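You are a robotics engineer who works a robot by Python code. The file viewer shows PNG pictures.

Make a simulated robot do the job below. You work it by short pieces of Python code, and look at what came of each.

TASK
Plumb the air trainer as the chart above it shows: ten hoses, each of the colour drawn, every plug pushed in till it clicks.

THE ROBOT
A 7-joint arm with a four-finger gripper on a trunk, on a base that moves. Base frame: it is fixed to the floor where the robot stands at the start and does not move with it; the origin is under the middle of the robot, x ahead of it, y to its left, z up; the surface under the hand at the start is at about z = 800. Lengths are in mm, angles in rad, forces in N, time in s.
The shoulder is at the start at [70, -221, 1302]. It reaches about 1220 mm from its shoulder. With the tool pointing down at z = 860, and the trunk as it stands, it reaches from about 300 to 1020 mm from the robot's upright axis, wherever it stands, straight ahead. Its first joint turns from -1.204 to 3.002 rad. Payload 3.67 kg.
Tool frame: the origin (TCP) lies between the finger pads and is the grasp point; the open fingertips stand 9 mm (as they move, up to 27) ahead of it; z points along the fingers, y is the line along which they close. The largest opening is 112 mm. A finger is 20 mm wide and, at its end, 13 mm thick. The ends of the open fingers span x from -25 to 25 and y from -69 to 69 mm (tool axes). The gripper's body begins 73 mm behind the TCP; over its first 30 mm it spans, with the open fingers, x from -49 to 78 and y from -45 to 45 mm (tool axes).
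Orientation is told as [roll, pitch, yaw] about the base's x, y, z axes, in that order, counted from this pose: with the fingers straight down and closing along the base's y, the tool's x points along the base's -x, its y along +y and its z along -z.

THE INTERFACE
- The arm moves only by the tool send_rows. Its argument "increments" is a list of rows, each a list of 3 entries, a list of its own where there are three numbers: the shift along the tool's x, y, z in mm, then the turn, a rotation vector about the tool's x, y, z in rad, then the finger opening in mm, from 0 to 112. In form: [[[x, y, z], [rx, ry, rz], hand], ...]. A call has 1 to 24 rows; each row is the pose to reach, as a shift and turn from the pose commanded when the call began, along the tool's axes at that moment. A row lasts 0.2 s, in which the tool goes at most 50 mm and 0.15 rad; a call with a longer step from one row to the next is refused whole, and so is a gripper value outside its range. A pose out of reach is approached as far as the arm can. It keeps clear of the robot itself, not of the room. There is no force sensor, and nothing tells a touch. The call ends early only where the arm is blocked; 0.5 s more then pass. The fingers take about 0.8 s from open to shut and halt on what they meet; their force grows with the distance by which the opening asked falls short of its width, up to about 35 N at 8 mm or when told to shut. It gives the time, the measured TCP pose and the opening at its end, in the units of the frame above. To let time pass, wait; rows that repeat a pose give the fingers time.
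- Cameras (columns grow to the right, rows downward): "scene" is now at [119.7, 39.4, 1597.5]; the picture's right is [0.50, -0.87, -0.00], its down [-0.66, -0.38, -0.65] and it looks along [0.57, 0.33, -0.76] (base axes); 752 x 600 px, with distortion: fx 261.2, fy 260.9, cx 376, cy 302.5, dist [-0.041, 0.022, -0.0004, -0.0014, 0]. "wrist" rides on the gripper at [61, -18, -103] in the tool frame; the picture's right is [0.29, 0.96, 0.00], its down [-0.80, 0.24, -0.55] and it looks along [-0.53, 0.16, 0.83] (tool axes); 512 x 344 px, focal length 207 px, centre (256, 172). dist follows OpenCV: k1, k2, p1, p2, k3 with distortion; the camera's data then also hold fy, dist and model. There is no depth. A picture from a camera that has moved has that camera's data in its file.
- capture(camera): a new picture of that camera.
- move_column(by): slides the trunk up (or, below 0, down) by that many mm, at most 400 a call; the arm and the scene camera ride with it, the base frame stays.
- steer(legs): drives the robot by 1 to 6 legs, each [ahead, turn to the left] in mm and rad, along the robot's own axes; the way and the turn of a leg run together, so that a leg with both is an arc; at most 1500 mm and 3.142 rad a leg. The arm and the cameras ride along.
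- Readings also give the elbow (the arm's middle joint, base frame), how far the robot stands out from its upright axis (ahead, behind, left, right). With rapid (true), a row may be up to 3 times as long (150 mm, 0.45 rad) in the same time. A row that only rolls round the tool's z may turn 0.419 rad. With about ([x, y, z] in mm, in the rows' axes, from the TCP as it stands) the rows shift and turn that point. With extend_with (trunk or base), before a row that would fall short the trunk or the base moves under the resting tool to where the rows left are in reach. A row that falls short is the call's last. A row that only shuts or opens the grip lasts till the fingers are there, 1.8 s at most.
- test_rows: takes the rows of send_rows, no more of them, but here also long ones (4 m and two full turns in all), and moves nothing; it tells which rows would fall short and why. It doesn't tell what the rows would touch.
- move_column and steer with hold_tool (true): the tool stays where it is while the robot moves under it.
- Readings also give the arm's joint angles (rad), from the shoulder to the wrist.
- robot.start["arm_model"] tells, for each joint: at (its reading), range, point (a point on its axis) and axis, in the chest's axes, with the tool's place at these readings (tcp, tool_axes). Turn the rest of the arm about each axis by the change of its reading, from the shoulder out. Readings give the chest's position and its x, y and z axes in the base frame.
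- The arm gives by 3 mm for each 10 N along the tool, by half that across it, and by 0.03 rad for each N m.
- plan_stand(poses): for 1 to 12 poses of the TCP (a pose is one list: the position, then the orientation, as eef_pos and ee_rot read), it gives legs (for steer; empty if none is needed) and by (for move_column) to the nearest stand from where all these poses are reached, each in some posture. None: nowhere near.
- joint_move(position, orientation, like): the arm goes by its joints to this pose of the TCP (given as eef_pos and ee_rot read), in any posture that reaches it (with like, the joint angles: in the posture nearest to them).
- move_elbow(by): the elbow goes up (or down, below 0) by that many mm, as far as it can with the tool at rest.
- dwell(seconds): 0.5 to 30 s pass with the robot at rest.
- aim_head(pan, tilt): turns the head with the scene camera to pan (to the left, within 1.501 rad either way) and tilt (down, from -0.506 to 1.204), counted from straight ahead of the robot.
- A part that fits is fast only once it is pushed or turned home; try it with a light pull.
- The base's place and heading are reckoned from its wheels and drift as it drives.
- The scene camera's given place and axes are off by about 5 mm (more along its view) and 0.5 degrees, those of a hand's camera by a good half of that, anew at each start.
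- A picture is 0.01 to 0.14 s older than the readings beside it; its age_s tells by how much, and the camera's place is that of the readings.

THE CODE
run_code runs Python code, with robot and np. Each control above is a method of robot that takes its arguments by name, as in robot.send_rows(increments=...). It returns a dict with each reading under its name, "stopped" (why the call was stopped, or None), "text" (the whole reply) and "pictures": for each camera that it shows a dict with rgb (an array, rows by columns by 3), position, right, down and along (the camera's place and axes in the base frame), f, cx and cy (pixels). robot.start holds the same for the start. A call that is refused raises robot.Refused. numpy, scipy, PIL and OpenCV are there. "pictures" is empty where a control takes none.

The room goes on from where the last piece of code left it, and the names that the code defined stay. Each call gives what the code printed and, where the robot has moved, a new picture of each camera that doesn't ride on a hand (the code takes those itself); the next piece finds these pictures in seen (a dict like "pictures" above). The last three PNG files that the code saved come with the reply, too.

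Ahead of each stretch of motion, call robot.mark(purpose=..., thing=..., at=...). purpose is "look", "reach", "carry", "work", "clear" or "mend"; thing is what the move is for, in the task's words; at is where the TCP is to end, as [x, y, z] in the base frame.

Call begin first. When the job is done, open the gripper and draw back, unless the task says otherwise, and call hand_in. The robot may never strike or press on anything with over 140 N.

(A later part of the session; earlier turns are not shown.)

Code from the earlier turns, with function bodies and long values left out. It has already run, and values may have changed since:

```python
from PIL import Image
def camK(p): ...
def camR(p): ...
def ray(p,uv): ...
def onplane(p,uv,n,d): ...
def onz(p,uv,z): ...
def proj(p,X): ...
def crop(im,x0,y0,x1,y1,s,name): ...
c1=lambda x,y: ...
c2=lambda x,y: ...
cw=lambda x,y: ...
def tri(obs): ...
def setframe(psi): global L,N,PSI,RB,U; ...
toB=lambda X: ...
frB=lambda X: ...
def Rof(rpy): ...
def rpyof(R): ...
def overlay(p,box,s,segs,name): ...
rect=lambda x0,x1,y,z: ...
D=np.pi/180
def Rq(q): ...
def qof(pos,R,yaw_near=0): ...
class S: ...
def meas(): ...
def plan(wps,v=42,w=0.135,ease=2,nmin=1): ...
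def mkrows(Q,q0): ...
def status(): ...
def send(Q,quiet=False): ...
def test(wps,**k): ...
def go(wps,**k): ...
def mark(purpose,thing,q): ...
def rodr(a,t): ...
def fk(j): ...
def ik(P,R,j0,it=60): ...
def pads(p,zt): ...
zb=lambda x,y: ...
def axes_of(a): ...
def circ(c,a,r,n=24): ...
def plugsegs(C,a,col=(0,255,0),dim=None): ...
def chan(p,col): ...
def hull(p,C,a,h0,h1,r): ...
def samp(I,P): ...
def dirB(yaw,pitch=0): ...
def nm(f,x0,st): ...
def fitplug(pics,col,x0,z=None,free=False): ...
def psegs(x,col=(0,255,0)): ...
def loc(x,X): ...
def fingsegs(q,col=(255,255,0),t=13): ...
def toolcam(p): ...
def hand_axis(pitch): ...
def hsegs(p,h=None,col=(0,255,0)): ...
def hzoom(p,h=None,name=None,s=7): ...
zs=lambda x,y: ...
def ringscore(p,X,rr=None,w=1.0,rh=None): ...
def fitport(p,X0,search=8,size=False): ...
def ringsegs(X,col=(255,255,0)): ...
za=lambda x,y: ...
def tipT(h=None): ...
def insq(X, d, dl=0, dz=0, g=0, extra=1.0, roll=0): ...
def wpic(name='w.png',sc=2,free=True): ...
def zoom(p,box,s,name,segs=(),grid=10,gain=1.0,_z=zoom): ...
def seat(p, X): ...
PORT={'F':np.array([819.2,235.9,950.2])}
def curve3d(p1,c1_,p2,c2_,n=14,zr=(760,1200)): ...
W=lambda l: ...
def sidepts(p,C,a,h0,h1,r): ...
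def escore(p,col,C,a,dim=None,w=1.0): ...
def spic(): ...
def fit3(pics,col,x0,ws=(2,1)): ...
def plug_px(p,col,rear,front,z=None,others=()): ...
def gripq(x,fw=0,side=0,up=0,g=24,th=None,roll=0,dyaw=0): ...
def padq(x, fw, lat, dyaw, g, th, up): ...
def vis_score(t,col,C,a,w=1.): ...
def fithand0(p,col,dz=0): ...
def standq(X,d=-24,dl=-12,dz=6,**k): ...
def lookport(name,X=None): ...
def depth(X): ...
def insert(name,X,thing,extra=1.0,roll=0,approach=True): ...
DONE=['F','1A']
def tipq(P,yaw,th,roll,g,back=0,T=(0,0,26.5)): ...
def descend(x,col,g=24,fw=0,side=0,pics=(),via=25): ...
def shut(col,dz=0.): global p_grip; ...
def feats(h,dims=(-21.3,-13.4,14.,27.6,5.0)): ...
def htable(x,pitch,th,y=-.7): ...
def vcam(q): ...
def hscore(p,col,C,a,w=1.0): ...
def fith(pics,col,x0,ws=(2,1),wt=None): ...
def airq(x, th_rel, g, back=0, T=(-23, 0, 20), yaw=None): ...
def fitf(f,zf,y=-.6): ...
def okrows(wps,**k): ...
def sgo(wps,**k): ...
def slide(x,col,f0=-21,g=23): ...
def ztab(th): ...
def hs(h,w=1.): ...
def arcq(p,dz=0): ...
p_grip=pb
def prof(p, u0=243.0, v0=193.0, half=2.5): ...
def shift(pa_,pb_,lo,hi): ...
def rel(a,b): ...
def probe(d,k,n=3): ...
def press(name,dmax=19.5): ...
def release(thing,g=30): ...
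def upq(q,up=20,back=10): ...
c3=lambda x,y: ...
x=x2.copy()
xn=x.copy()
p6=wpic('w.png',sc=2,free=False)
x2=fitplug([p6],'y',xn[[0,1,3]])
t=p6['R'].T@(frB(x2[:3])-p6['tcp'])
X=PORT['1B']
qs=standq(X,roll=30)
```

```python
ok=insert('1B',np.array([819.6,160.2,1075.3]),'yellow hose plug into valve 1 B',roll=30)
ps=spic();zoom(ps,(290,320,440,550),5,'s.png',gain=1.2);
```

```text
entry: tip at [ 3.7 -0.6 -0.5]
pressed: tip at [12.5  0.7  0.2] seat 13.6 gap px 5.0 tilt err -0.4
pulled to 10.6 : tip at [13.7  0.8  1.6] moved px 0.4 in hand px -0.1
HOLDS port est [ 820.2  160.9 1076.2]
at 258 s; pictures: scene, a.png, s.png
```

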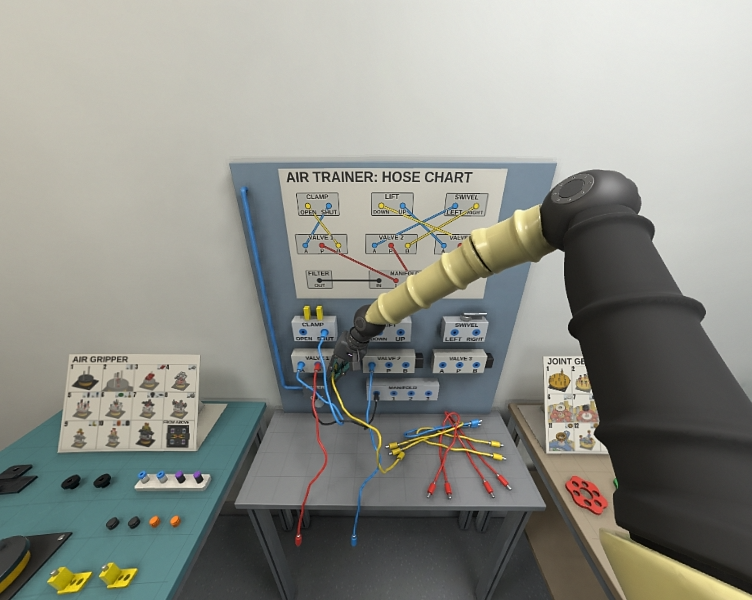

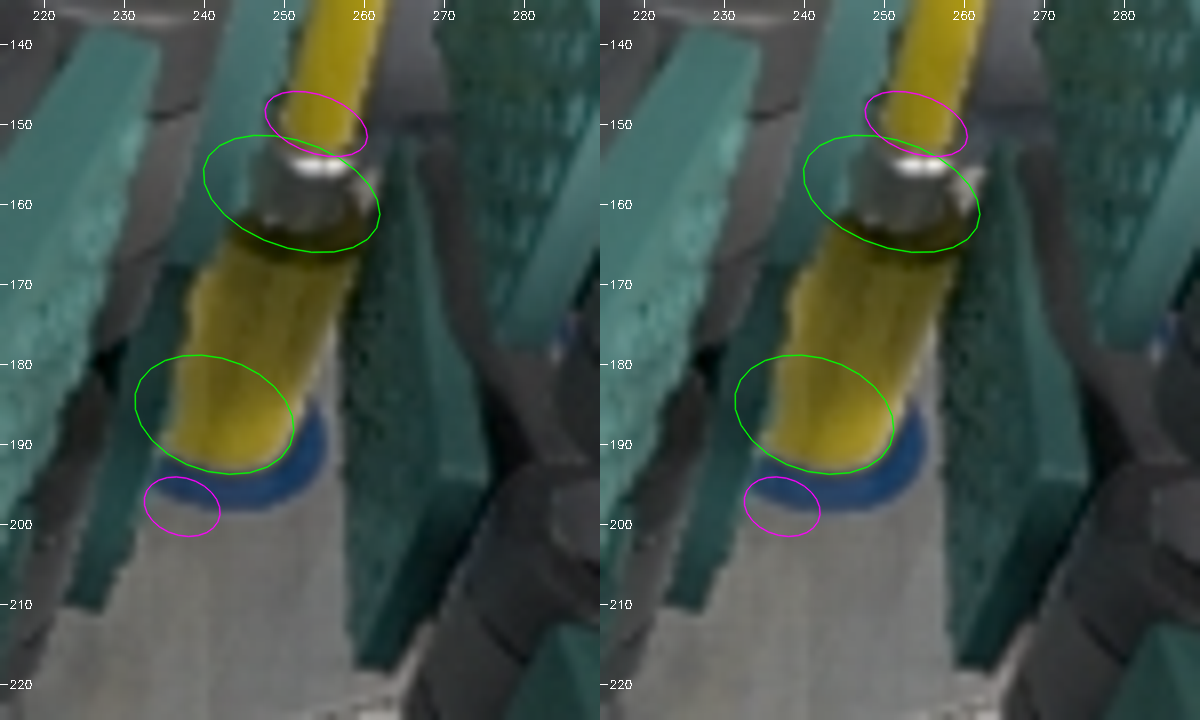

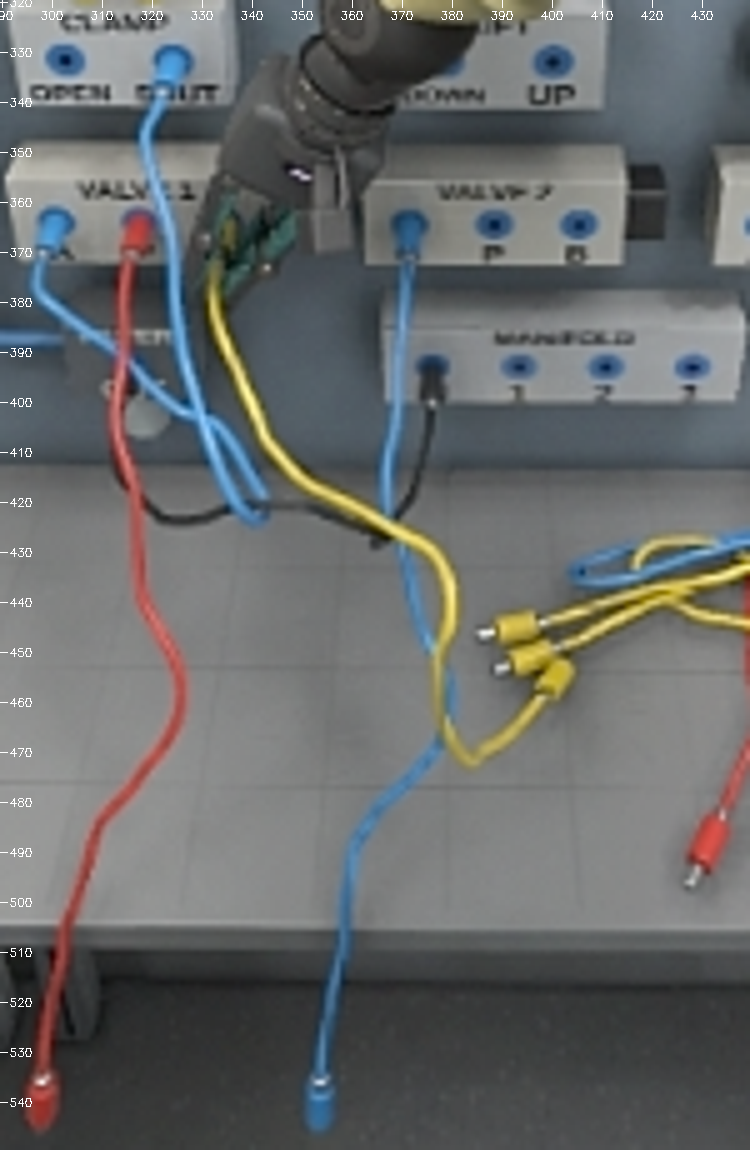

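```python
DONE.append('1B') if isinstance(DONE,list) else DONE.add('1B')
yb=plug_px(ps,'y',(398.5,457.5),(402.5,452.5),z=812)
q=release('yellow hose plug')
mark('reach','yellow hose, second plug',gripq(yb))
sgo([upq(q,up=25),(715,85,1150,-3,7,18,26),(690,-40,1125,-20,6,4,24),(690,-105,1020,-35,5,0,24),(690,-110,935,-40,5,0,24)])
p1=wpic('w.png',sc=3);ps=spic()
```

```text
plug [688.9 -58.3 812.  -35.2   0. ] score 44.0
t 261.9 meas [ 689.9 -110.2  933.8  -40.     4.7   -0.2] err [-0.1 -0.2 -1.2 -0.  -0.3 -0.2] gap 24.4 J [ 2.29  0.11 -0.02  2.06 -0.61 -0.21  1.45] elb [ 539. -143. 1616.]
at 262 s; pictures: scene, w.png
```

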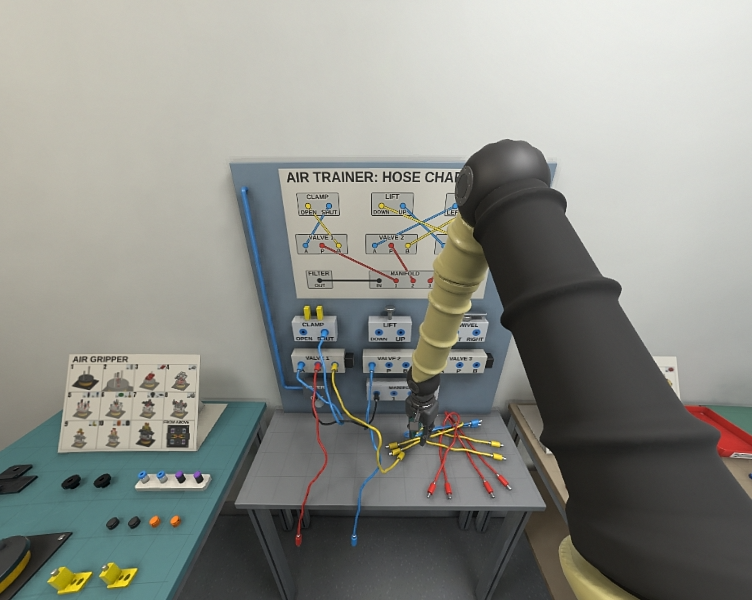

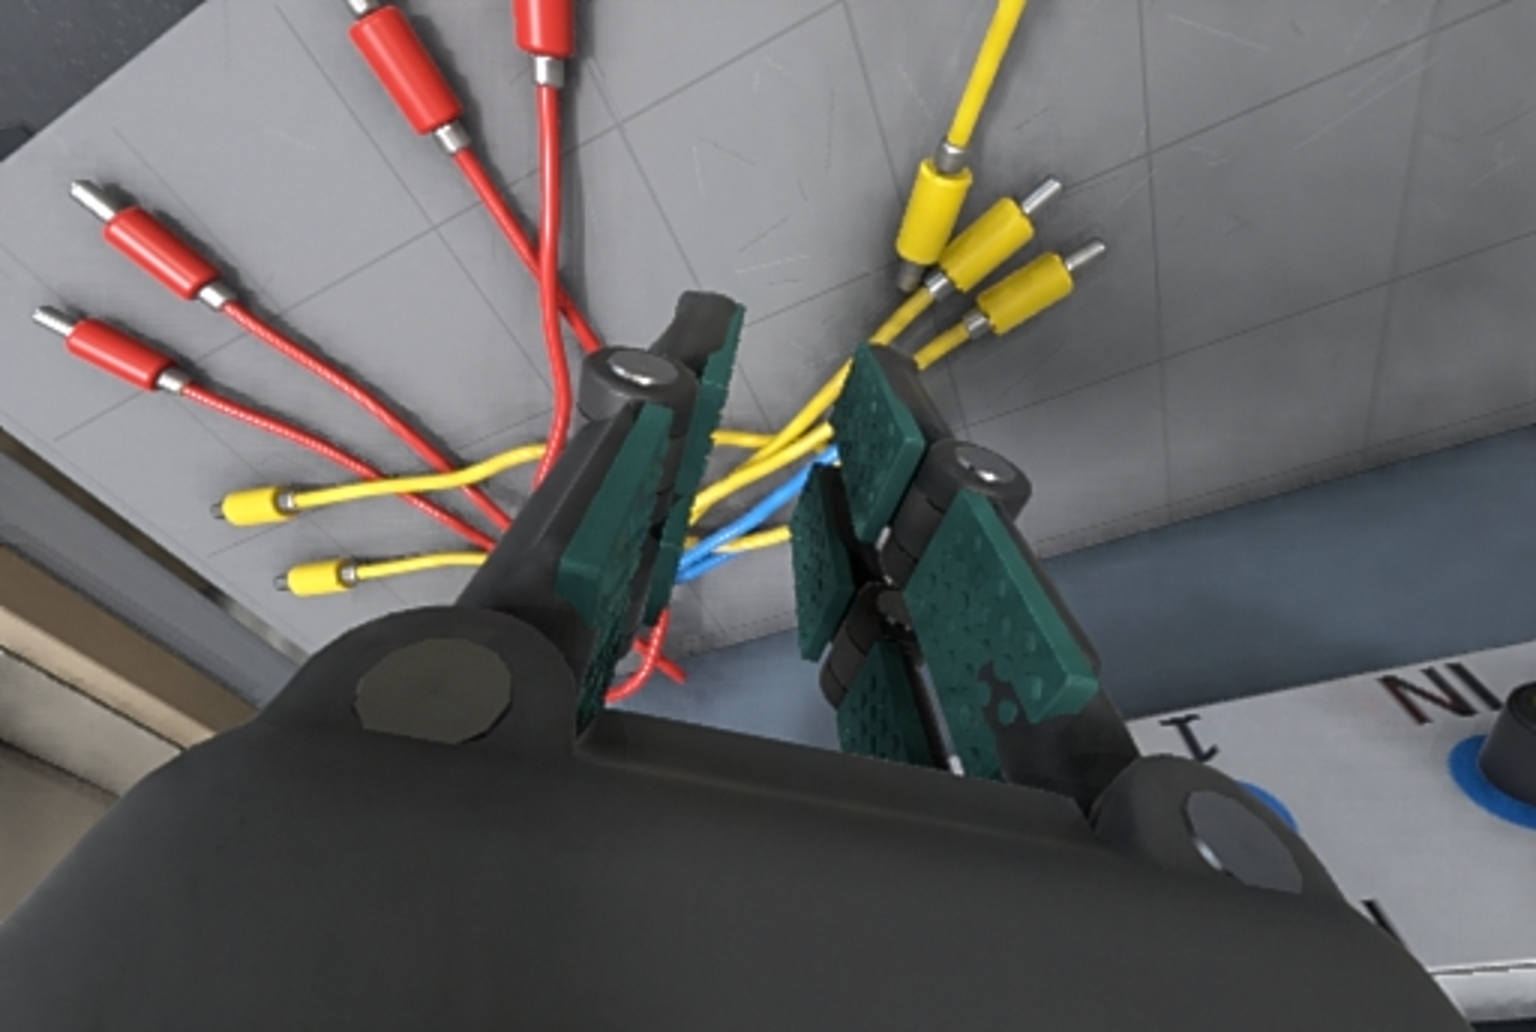

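```python
x0=plug_px(p1,'y',c3(946,180),c3(920,250),z=814)
x0[4]=20
yb=fit3([p1,ps],'y',x0);yb1=fit3([p1],'y',x0)
y2b=plug_px(p1,'y',c3(958,268),c3(1015,215));y2a=plug_px(p1,'y',c3(992,315),c3(1060,272))
zoom(p1,(280,0,380,130),9,'a.png',psegs(yb)+psegs(y2b,(0,255,255))+psegs(y2a,(0,255,255)),gain=1.1)
zoom(ps,(365,420,425,480),14,'s.png',psegs(yb),gain=1.1);
```

```text
plug [686.3 -54.8 814.  -35.1   0. ] score 67.2
plug3 [692.7 -53.9 795.3 -39.1   6.7] 54.6
plug3 [691.2 -53.2 797.3 -35.6  -4.6] 77.7
plug [705.2 -40.6 808.  111.3   0. ] score 70.5
plug [726.8 -31.2 808.  103.2   0. ] score 67.6
at 262 s; pictures: a.png, s.png
```

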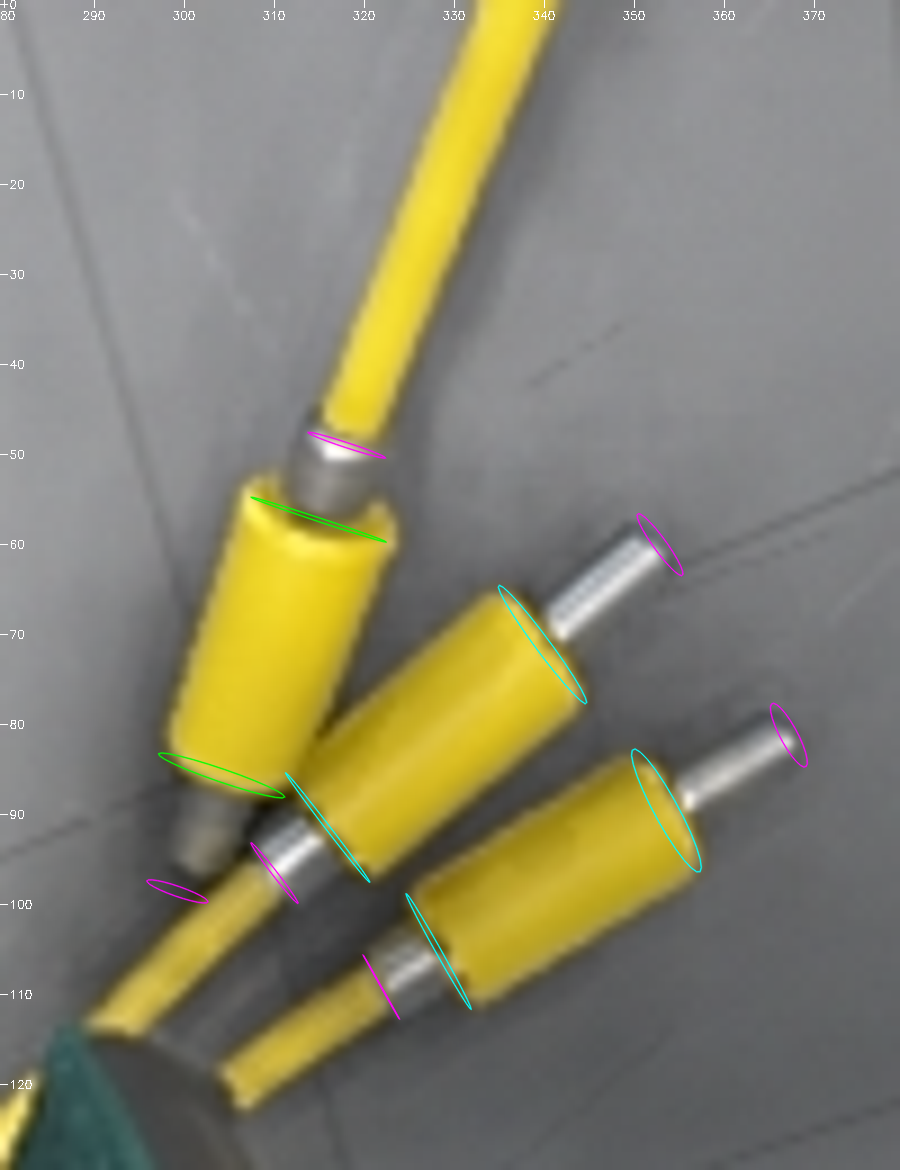

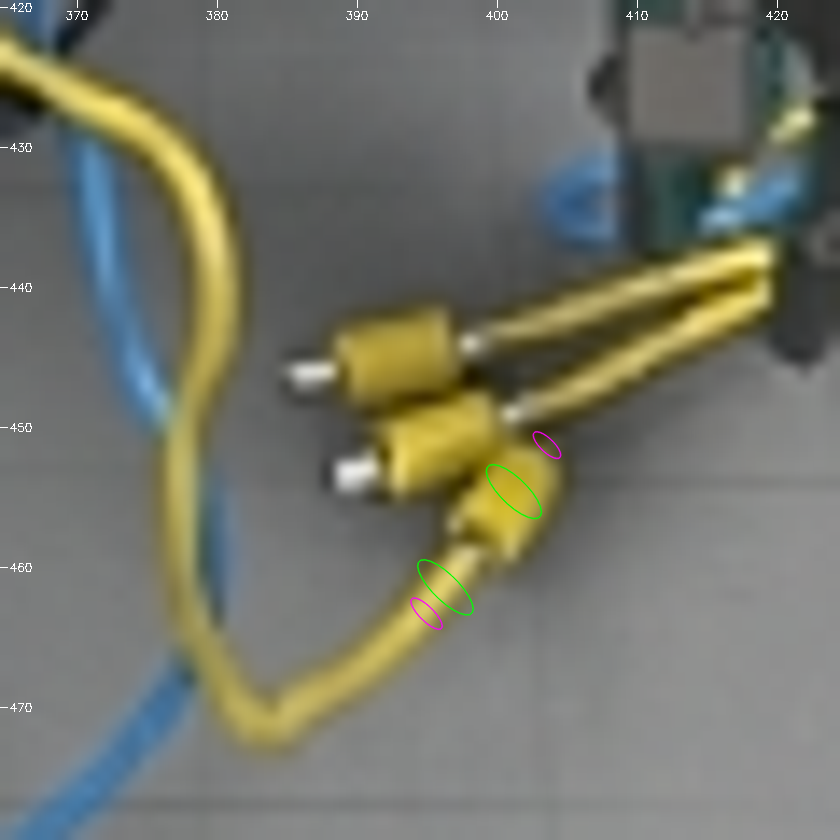

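```python
def zrest(p): return 800+max(28*np.sin(p*D)+3.5*np.cos(p*D),13.5*abs(np.sin(p*D))+8*np.cos(p*D))
def scanp(pics,col,x0,ps_=range(0,41,5),sc=None,wt=None):
    sc=sc or hscore;wt=wt or [1]*len(pics);best=None
    for p_ in ps_:
        z=zrest(p_);x=np.array([x0[0],x0[1],x0[3]])
        for w in(2,1): x,v=nm(lambda x:-sum(k*sc(p,col,frB([x[0],x[1],z]),dirB(x[2],p_),w=w) for p,k in zip(pics,wt)),x,[1.5,1.5,4])
        o=np.array([x[0],x[1],z,x[2],p_]);print(o.round(1),round(-v,1))
        if best is None or v<best[0]: best=(v,o)
    return best[1]
yb=scanp([p1],'y',x0)
yb_=scanp([p1,ps],'y',x0,wt=[1,.6])
zoom(p1,(280,0,380,130),9,'a.png',psegs(yb)+psegs(y2b,(0,255,255))+psegs(y2a,(0,255,255)),gain=1.1)
zoom(ps,(365,420,425,480),14,'s.png',psegs(yb),gain=1.1);
```

```text
[688.2 -54.4 808.  -36.    0. ] 70.6
[688.2 -54.7 809.1 -37.4   5. ] 71.1
[688.1 -55.  810.2 -38.2  10. ] 69.5
[687.7 -55.  811.2 -39.7  15. ] 68.0
[686.9 -54.9 812.9 -41.   20. ] 66.8
[686.  -54.9 815.  -42.6  25. ] 65.0
[685.2 -54.9 817.  -43.9  30. ] 63.3
[684.5 -55.  818.9 -45.8  35. ] 62.0
[683.9 -55.1 820.7 -47.6  40. ] 61.6
[688.1 -54.4 808.  -36.8   0. ] 97.5
[688.1 -54.8 809.1 -37.9   5. ] 97.6
[688.  -55.1 810.2 -38.8  10. ] 95.3
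[687.6 -55.1 811.2 -40.3  15. ] 93.2
[686.8 -55.  812.9 -41.8  20. ] 91.0
[685.9 -55.  815.  -42.7  25. ] 88.1
[685.1 -55.  817.  -44.5  30. ] 85.9
[684.4 -55.1 818.9 -46.2  35. ] 85.0
[683.8 -55.3 820.7 -48.5  40. ] 84.5
at 262 s; pictures: a.png, s.png
```

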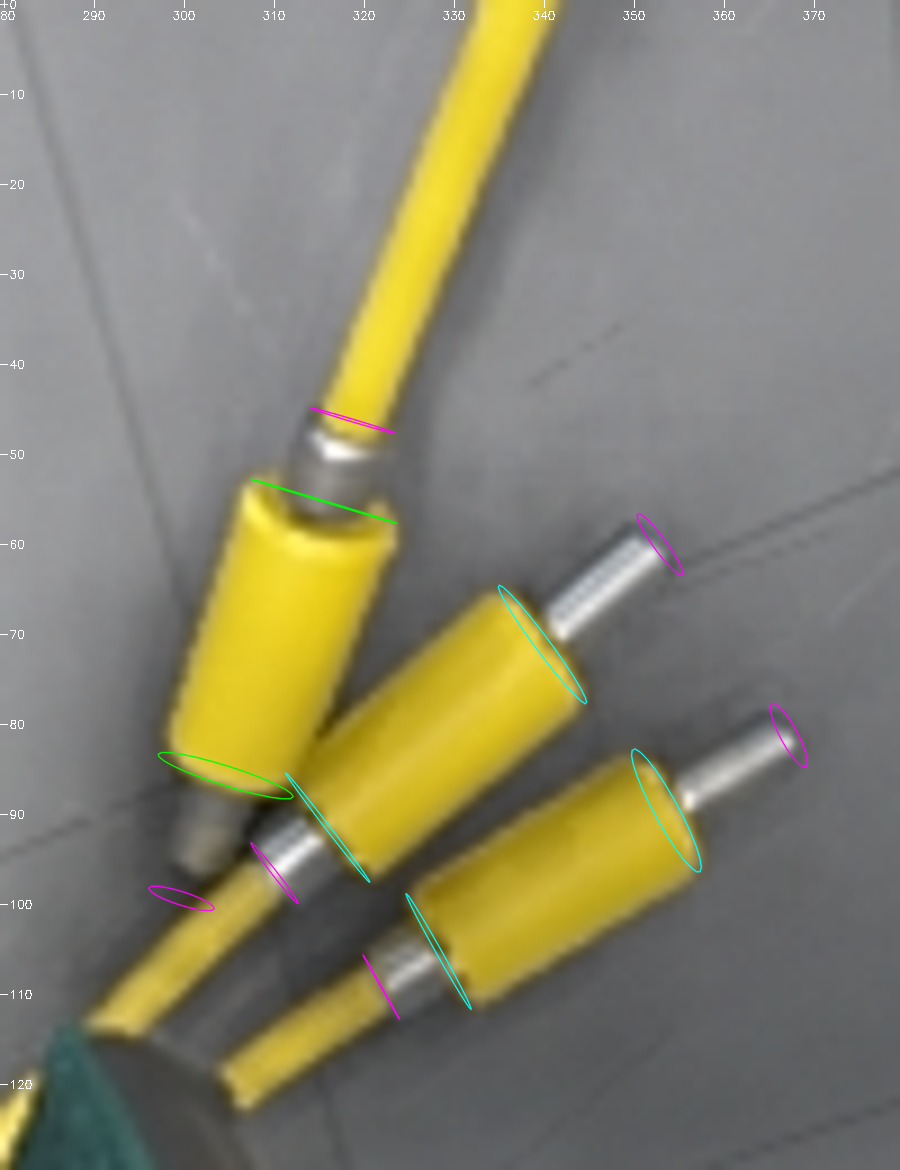

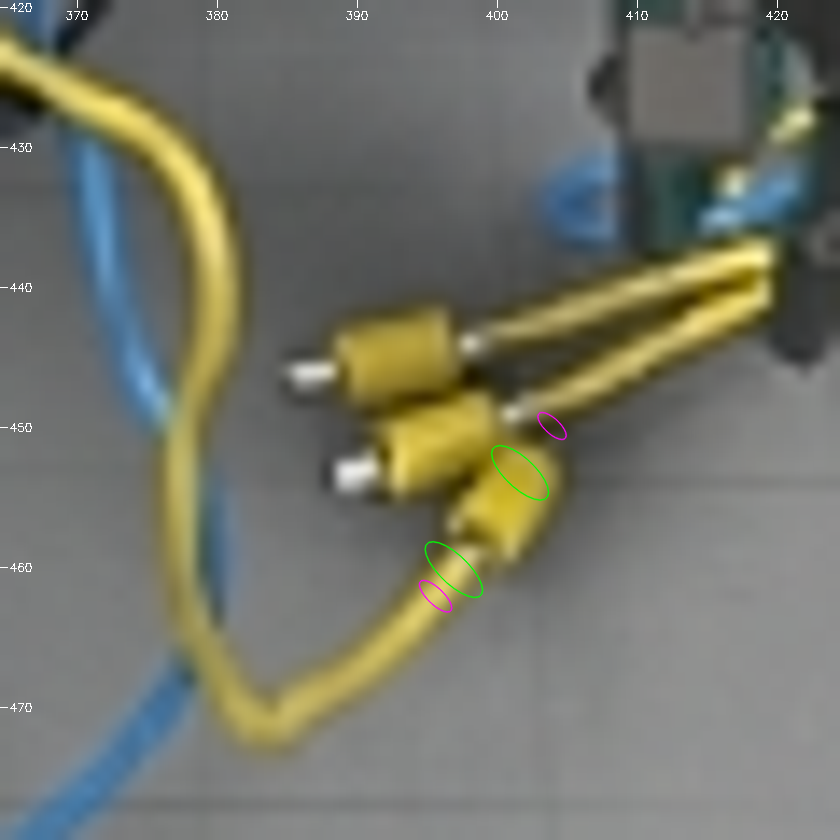

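```python
x=np.array([685.2,-54.9,817,-43.9,30])
qa=airq(x,12,24,back=28,T=(-28,0,22));print(qa.round(1))
mark('reach','yellow hose, second plug',airq(x,12,24,T=(-24,0,22)))
sgo([airq(x,12,24,back=60,T=(-20,0,22))+[0,-8,0,0,6,0,0],qa],v=35)
p2=wpic('w.png',sc=2)
zoom(p2,(205,105,320,225),8,'a.png',psegs(x)+psegs(y2b,(0,255,255)),gain=1.2);
```

```text
[646.1 -17.3 835.4 -43.9  42.    0.   24. ]
t 266.8 meas [644.9 -17.7 837.7 -44.   42.3   0.1] err [-1.2 -0.5  2.3 -0.1  0.3  0.1] gap 24.4 J [ 1.98 -0.14  0.26  2.05  1.26  0.93  0.  ] elb [ 572.    6. 1475.]
at 268 s; pictures: scene, w.png, a.png
```

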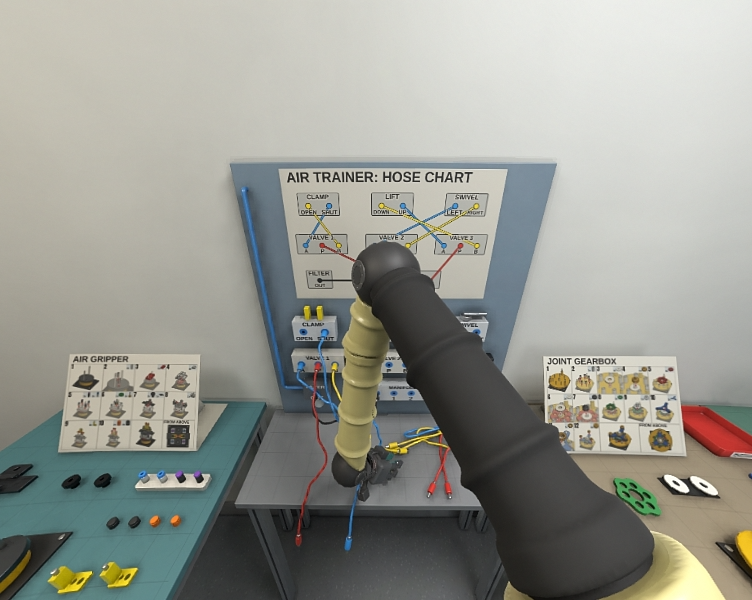

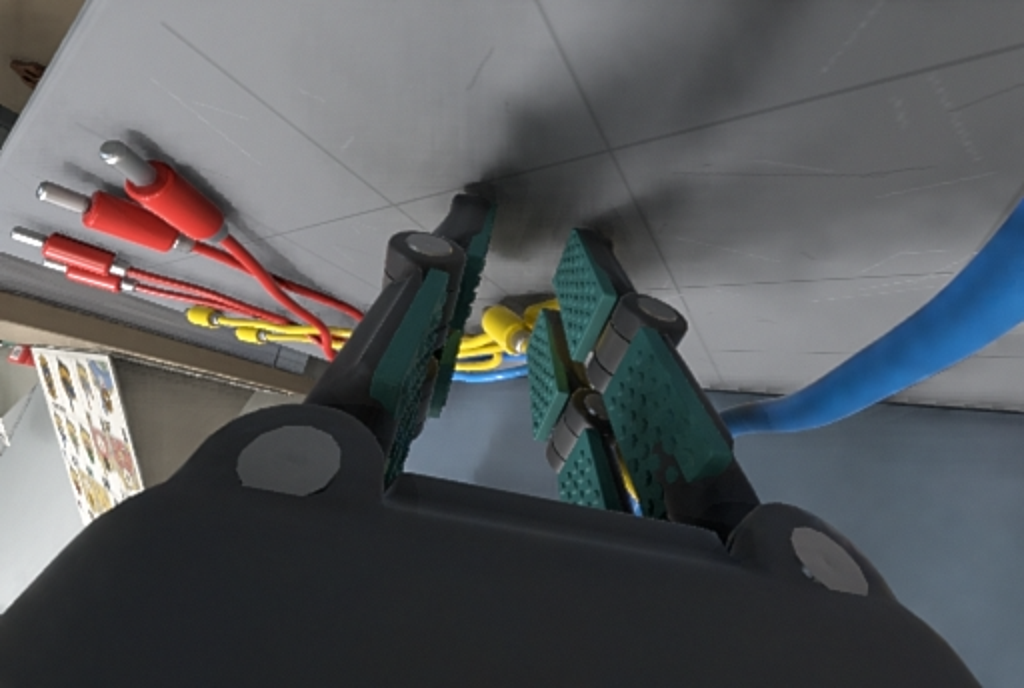

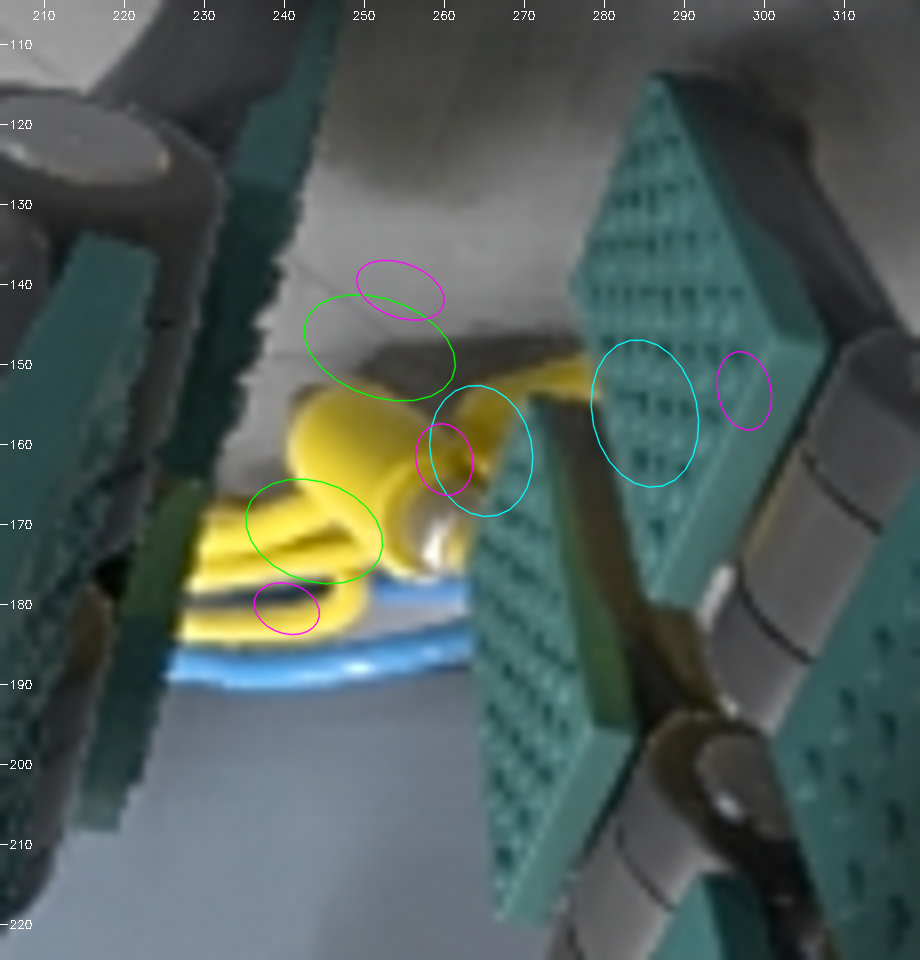

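```python
ps=spic(); zoom(ps,(280,350,440,560),5,'s.png',gain=1.3)
```

```text
at 268 s; pictures: s.png
```

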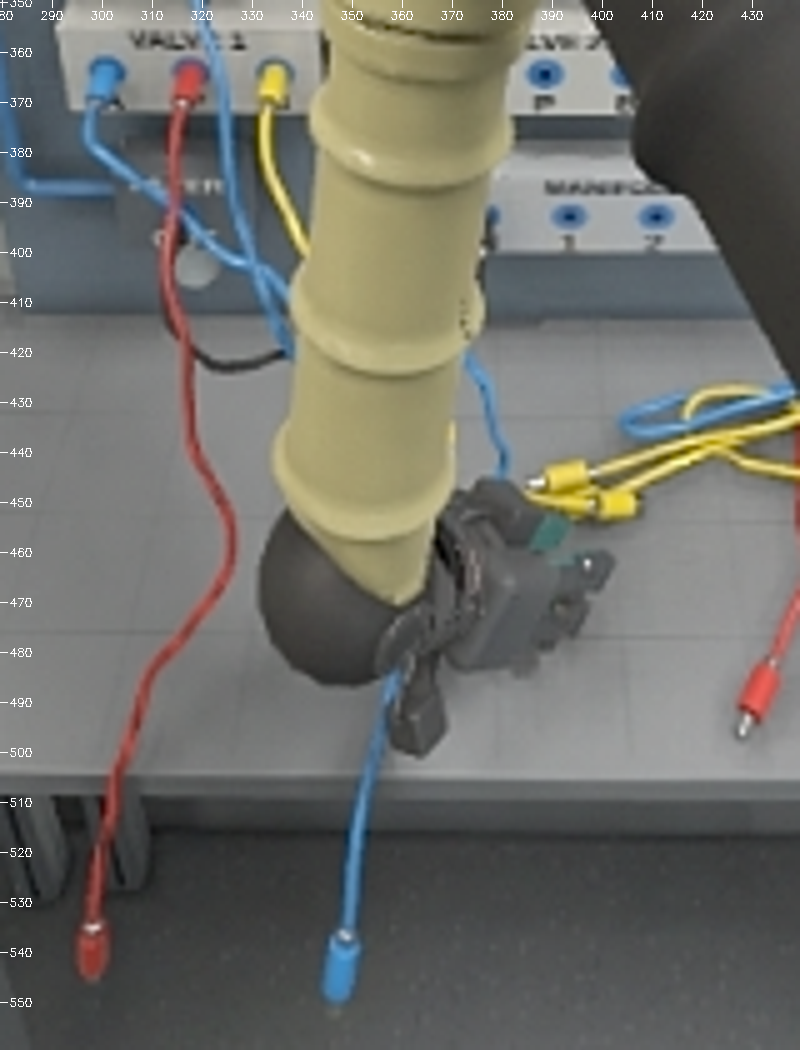

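```python
mark('mend','yellow hose, second plug',(680,-100,915))
sgo([(638,-22,860,-44,40,0,24),(655,-70,900,-44,20,0,24),(680,-100,915,-46,0,0,24)],v=35)
p2=wpic('w.png',sc=3);ps=spic();zoom(ps,(330,400,440,500),9,'s.png',gain=1.2);
```

```text
t 269.9 meas [680.2 -98.8 914.7 -46.1   0.   -0.1] err [ 0.2  1.2 -0.3 -0.1  0.  -0.1] gap 24.4 J [ 2.2   0.49  0.26  2.04  1.88  0.52 -1.1 ] elb [ 563. -325. 1546.]
at 270 s; pictures: scene, w.png, s.png
```

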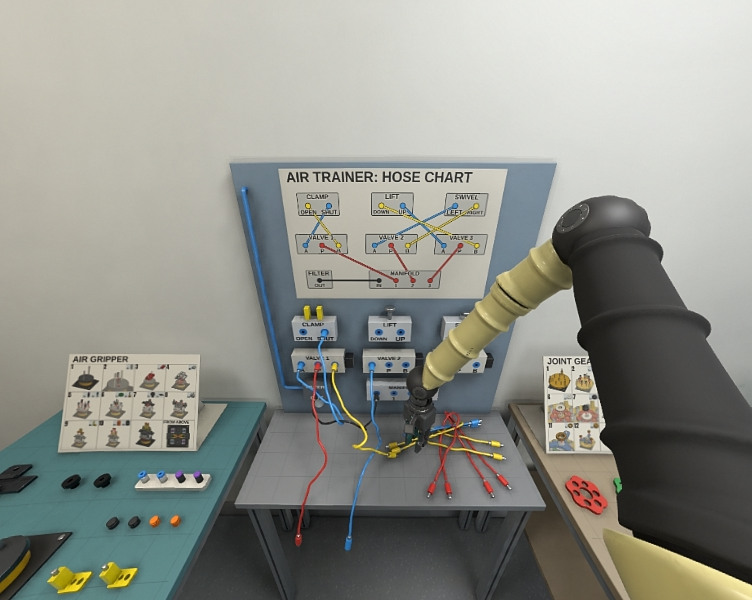

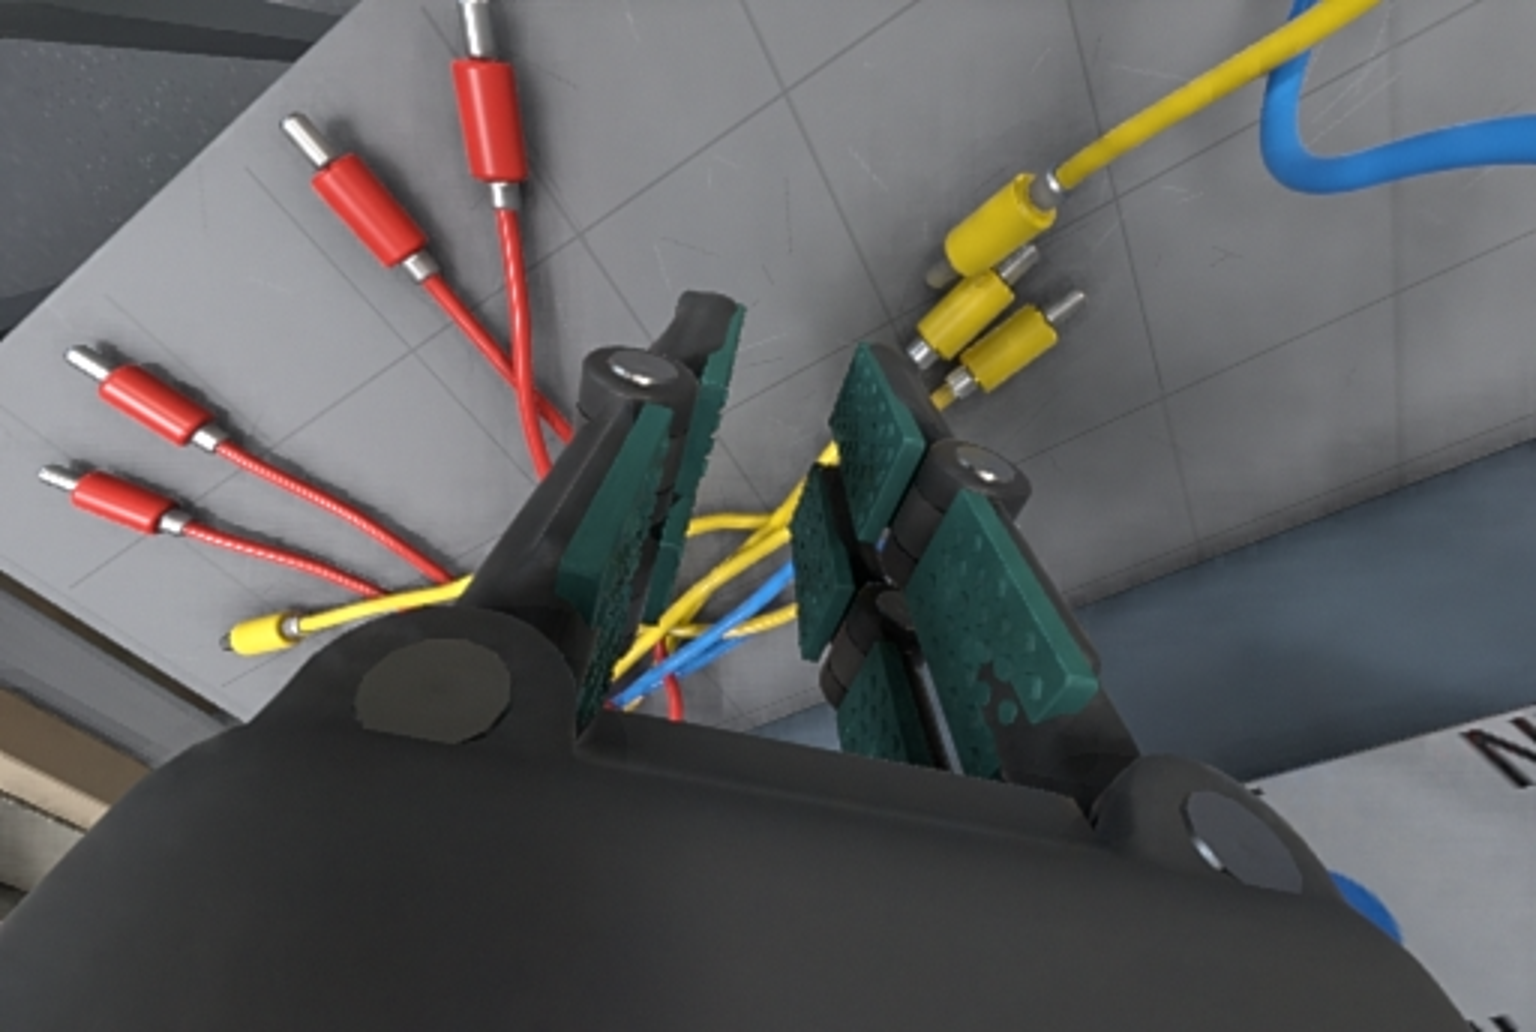

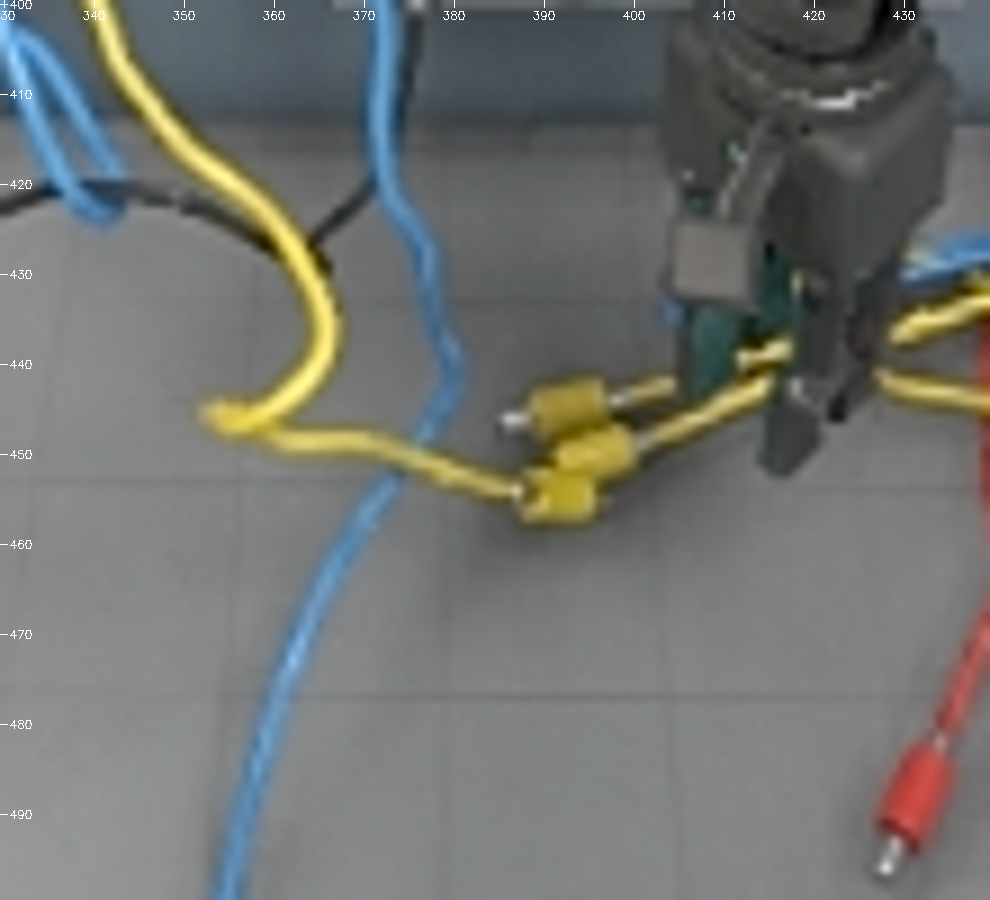

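```python
x0=plug_px(p2,'y',c3(1032,200),c3(962,252),z=816)
def zrest(p): p=abs(p);return 800+max(28*np.sin(p*D)+3.5*np.cos(p*D),13.5*abs(np.sin(p*D))+8*np.cos(p*D))
yb=scanp([p2,ps],'y',x0,range(-10,-46,-5),wt=[1,.6])
x0[4]=-25;ybh=fith([p2,ps],'y',x0,wt=[1,.6])
y2b=plug_px(p2,'y',c3(932,338),c3(997,285));y2a=plug_px(p2,'y',c3(975,372),c3(1042,322))
zoom(p2,(295,40,375,140),10,'a.png',psegs(yb)+psegs(ybh,(255,0,0))+psegs(y2b,(0,255,255)),gain=1.1)
zoom(ps,(365,430,415,470),16,'s.png',psegs(yb)+psegs(ybh,(255,0,0))+psegs(y2b,(0,255,255)),gain=1.1);
```

```text
plug [685.4 -25.  816.  -78.9   0. ] score 52.6
[687.  -23.5 810.2 -75.4 -10. ] 62.3
[686.5 -23.1 811.2 -74.3 -15. ] 63.0
[686.  -23.1 812.9 -72.8 -20. ] 64.4
[685.4 -23.4 815.  -70.5 -25. ] 66.0
[684.8 -23.8 817.  -68.3 -30. ] 67.4
[684.3 -24.2 818.9 -65.5 -35. ] 69.0
[683.8 -24.7 820.7 -62.7 -40. ] 71.2
[683.3 -25.1 822.3 -59.7 -45. ] 73.5
plugh [682.9 -25.3 823.6 -74.9 -11.7] 45.0
plug [706.6 -39.9 808.  109.3   0. ] score 54.3
plug [726. -31. 808. 104.   0.] score 55.6
at 270 s; pictures: a.png, s.png
```

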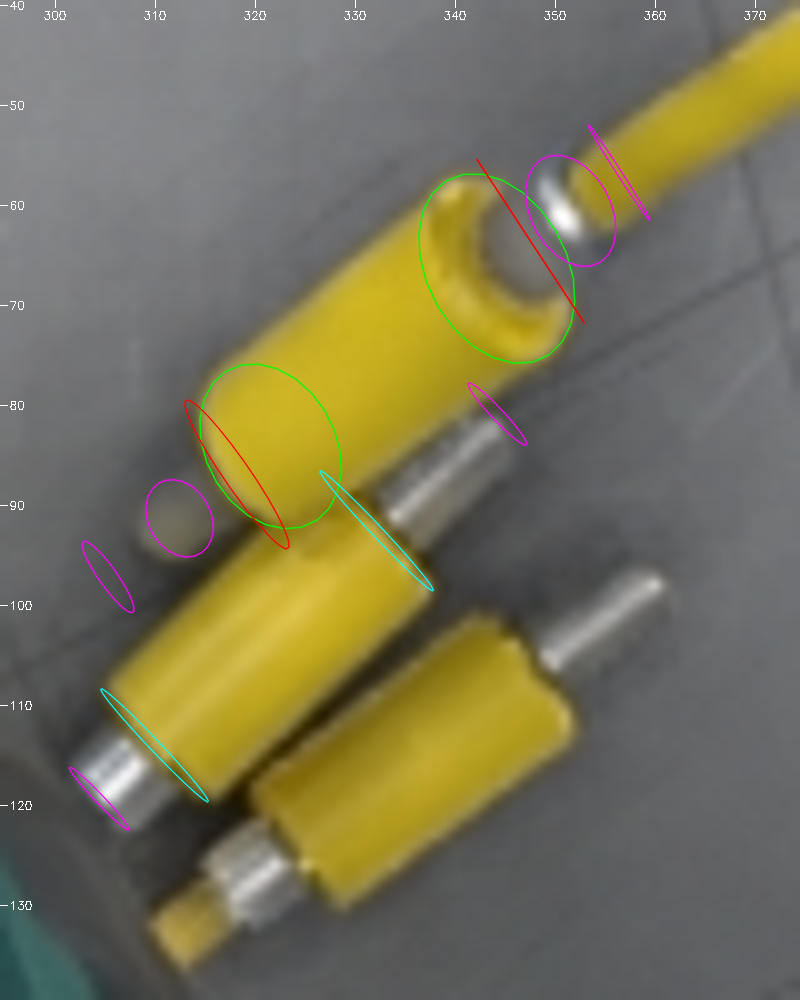

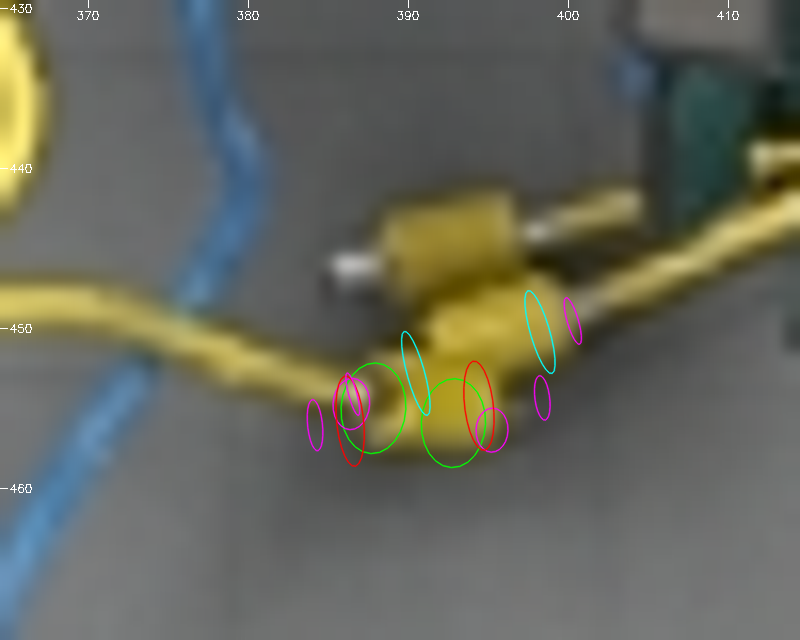

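```python
x=yb.copy();T0=(-23.5,0,22)
qa=airq(x,13,26,back=20,T=T0);qb=airq(x,13,26,back=55,T=T0);print(qa.round(1),qb.round(1))
assert qa[4]<-20 and qa[2]>850
mark('reach','yellow hose, second plug',airq(x,13,24,T=T0))
sgo([qb+[0,0,0,2,6,0,0],qa],v=35)
p3=wpic('w.png',sc=2)
x3=fith([p2,p3],'y',x)
zoom(p3,(205,105,320,225),8,'a.png',psegs(x)+psegs(x3,(255,0,0))+psegs(y2b,(0,255,255)),gain=1.2);
```

```text
[684.5 -27.1 870.3 -59.7 -32.    0.   26. ] [693.8 -43.1 900.  -59.7 -32.    0.   26. ]
t 272.5 meas [683.7 -26.2 870.  -59.9 -31.9  -0.2] err [-0.7  0.9 -0.3 -0.2  0.1 -0.2] gap 25.0 J [ 1.85  0.8   0.67  1.83  2.38  0.64 -1.5 ] elb [ 575. -449. 1375.] 
plugh [684.8 -23.8 816.4 -63.3 -44.5] 51.8
at 273 s; pictures: scene, w.png, a.png
```

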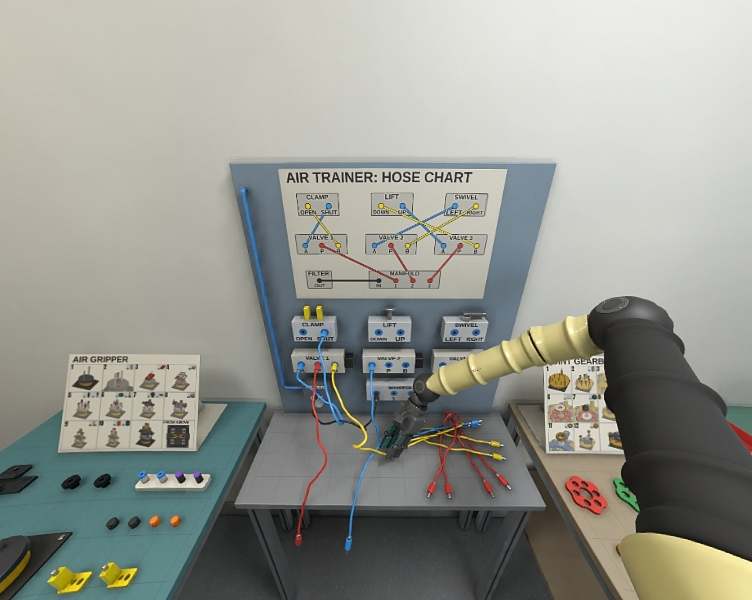

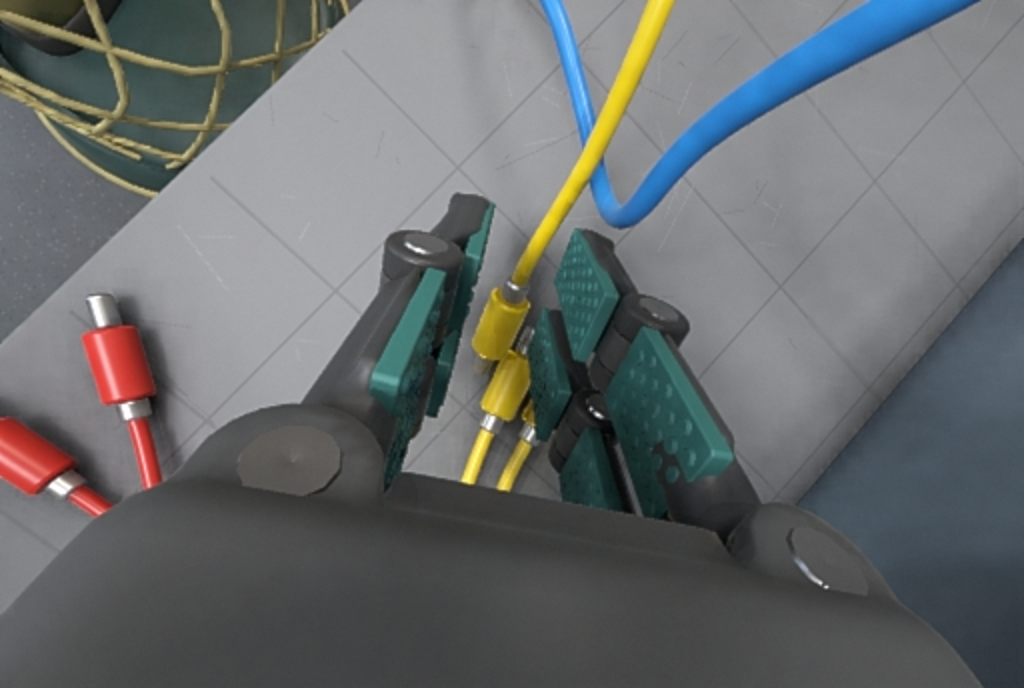

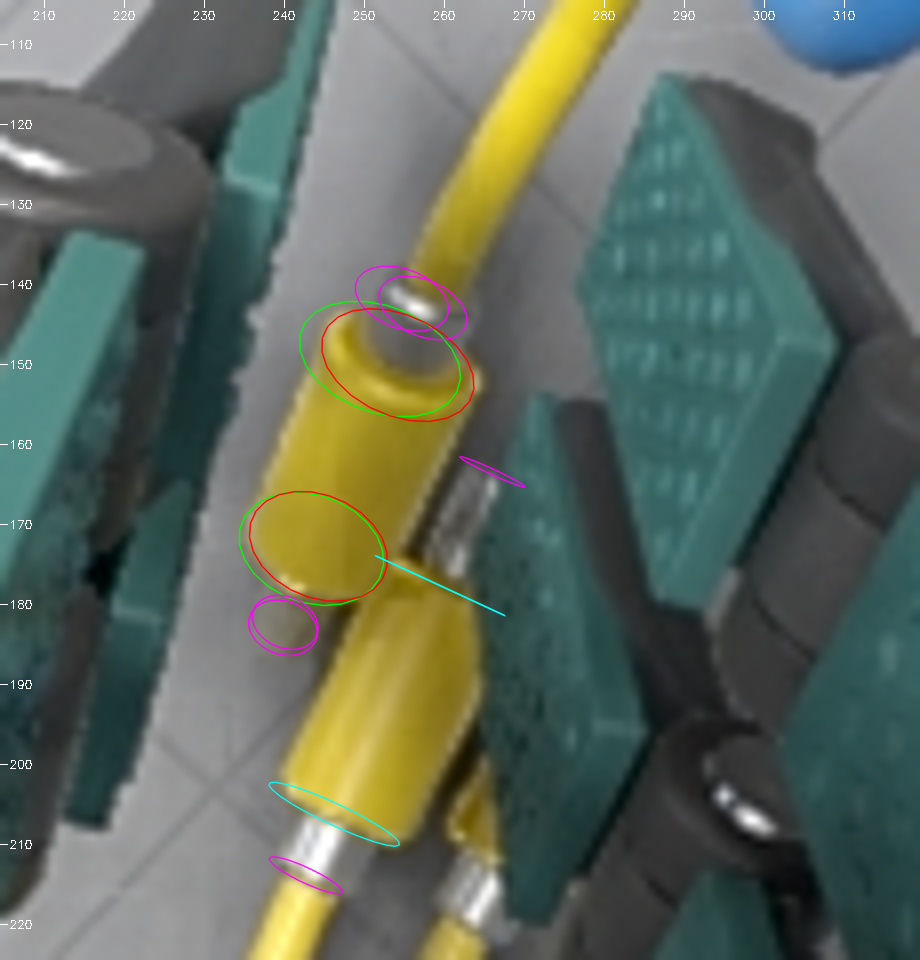

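```python
x4=scanp([p2,p3],'y',x3,range(-35,-56,-5),wt=[.6,1])
x=x4.copy()
if abs(x[4]+45)>6: x=scanp([p2,p3],'y',x3,[-45],wt=[.6,1])
qg=airq(x,13,24,T=(-23.5,0,22.5));print(qg.round(1))
assert -40<qg[4]<-20 and qg[2]>845
sgo([airq(x,13,25,back=10,T=(-23.5,0,22.5)),qg],v=15,ease=1)
p4=wpic('w.png',sc=2,free=False)
x5=fith([p4],'y',x,ws=(1,));print('in tool',(p4['R'].T@(frB(x[:3])-p4['tcp'])).round(1),(p4['R'].T@(frB(x5[:3])-p4['tcp'])).round(1))
S.open=zoom(p4,(205,125,300,225),7,None,psegs(x),gain=1.3);Image.fromarray(S.open).save('a.png')
```

```text
[684.3 -23.8 818.9 -66.  -35. ] 74.9
[684.1 -24.1 820.7 -64.6 -40. ] 72.6
[683.9 -24.3 822.3 -63.3 -45. ] 68.9
[683.7 -24.6 823.7 -62.8 -50. ] 64.3
[683.8 -25.  824.9 -63.1 -55. ] 59.9
[683.9 -24.3 822.3 -63.3 -45. ] 68.9
[680.3 -17.2 853.8 -63.3 -32.    0.   24. ]
t 273.5 meas [680.7 -17.4 854.4 -63.4 -32.   -0.2] err [ 0.4 -0.3  0.6 -0.1  0.  -0.2] gap 24.4 J [ 1.83  0.78  0.66  1.84  2.37  0.57 -1.44] elb [ 579. -442. 1371.] 
plugh [684.4 -24.1 817.4 -64.6 -44.8] 36.6
in tool [-23.8   0.2  23.6] [-26.4   0.9  27.7]
at 274 s; pictures: scene, w.png, a.png
```

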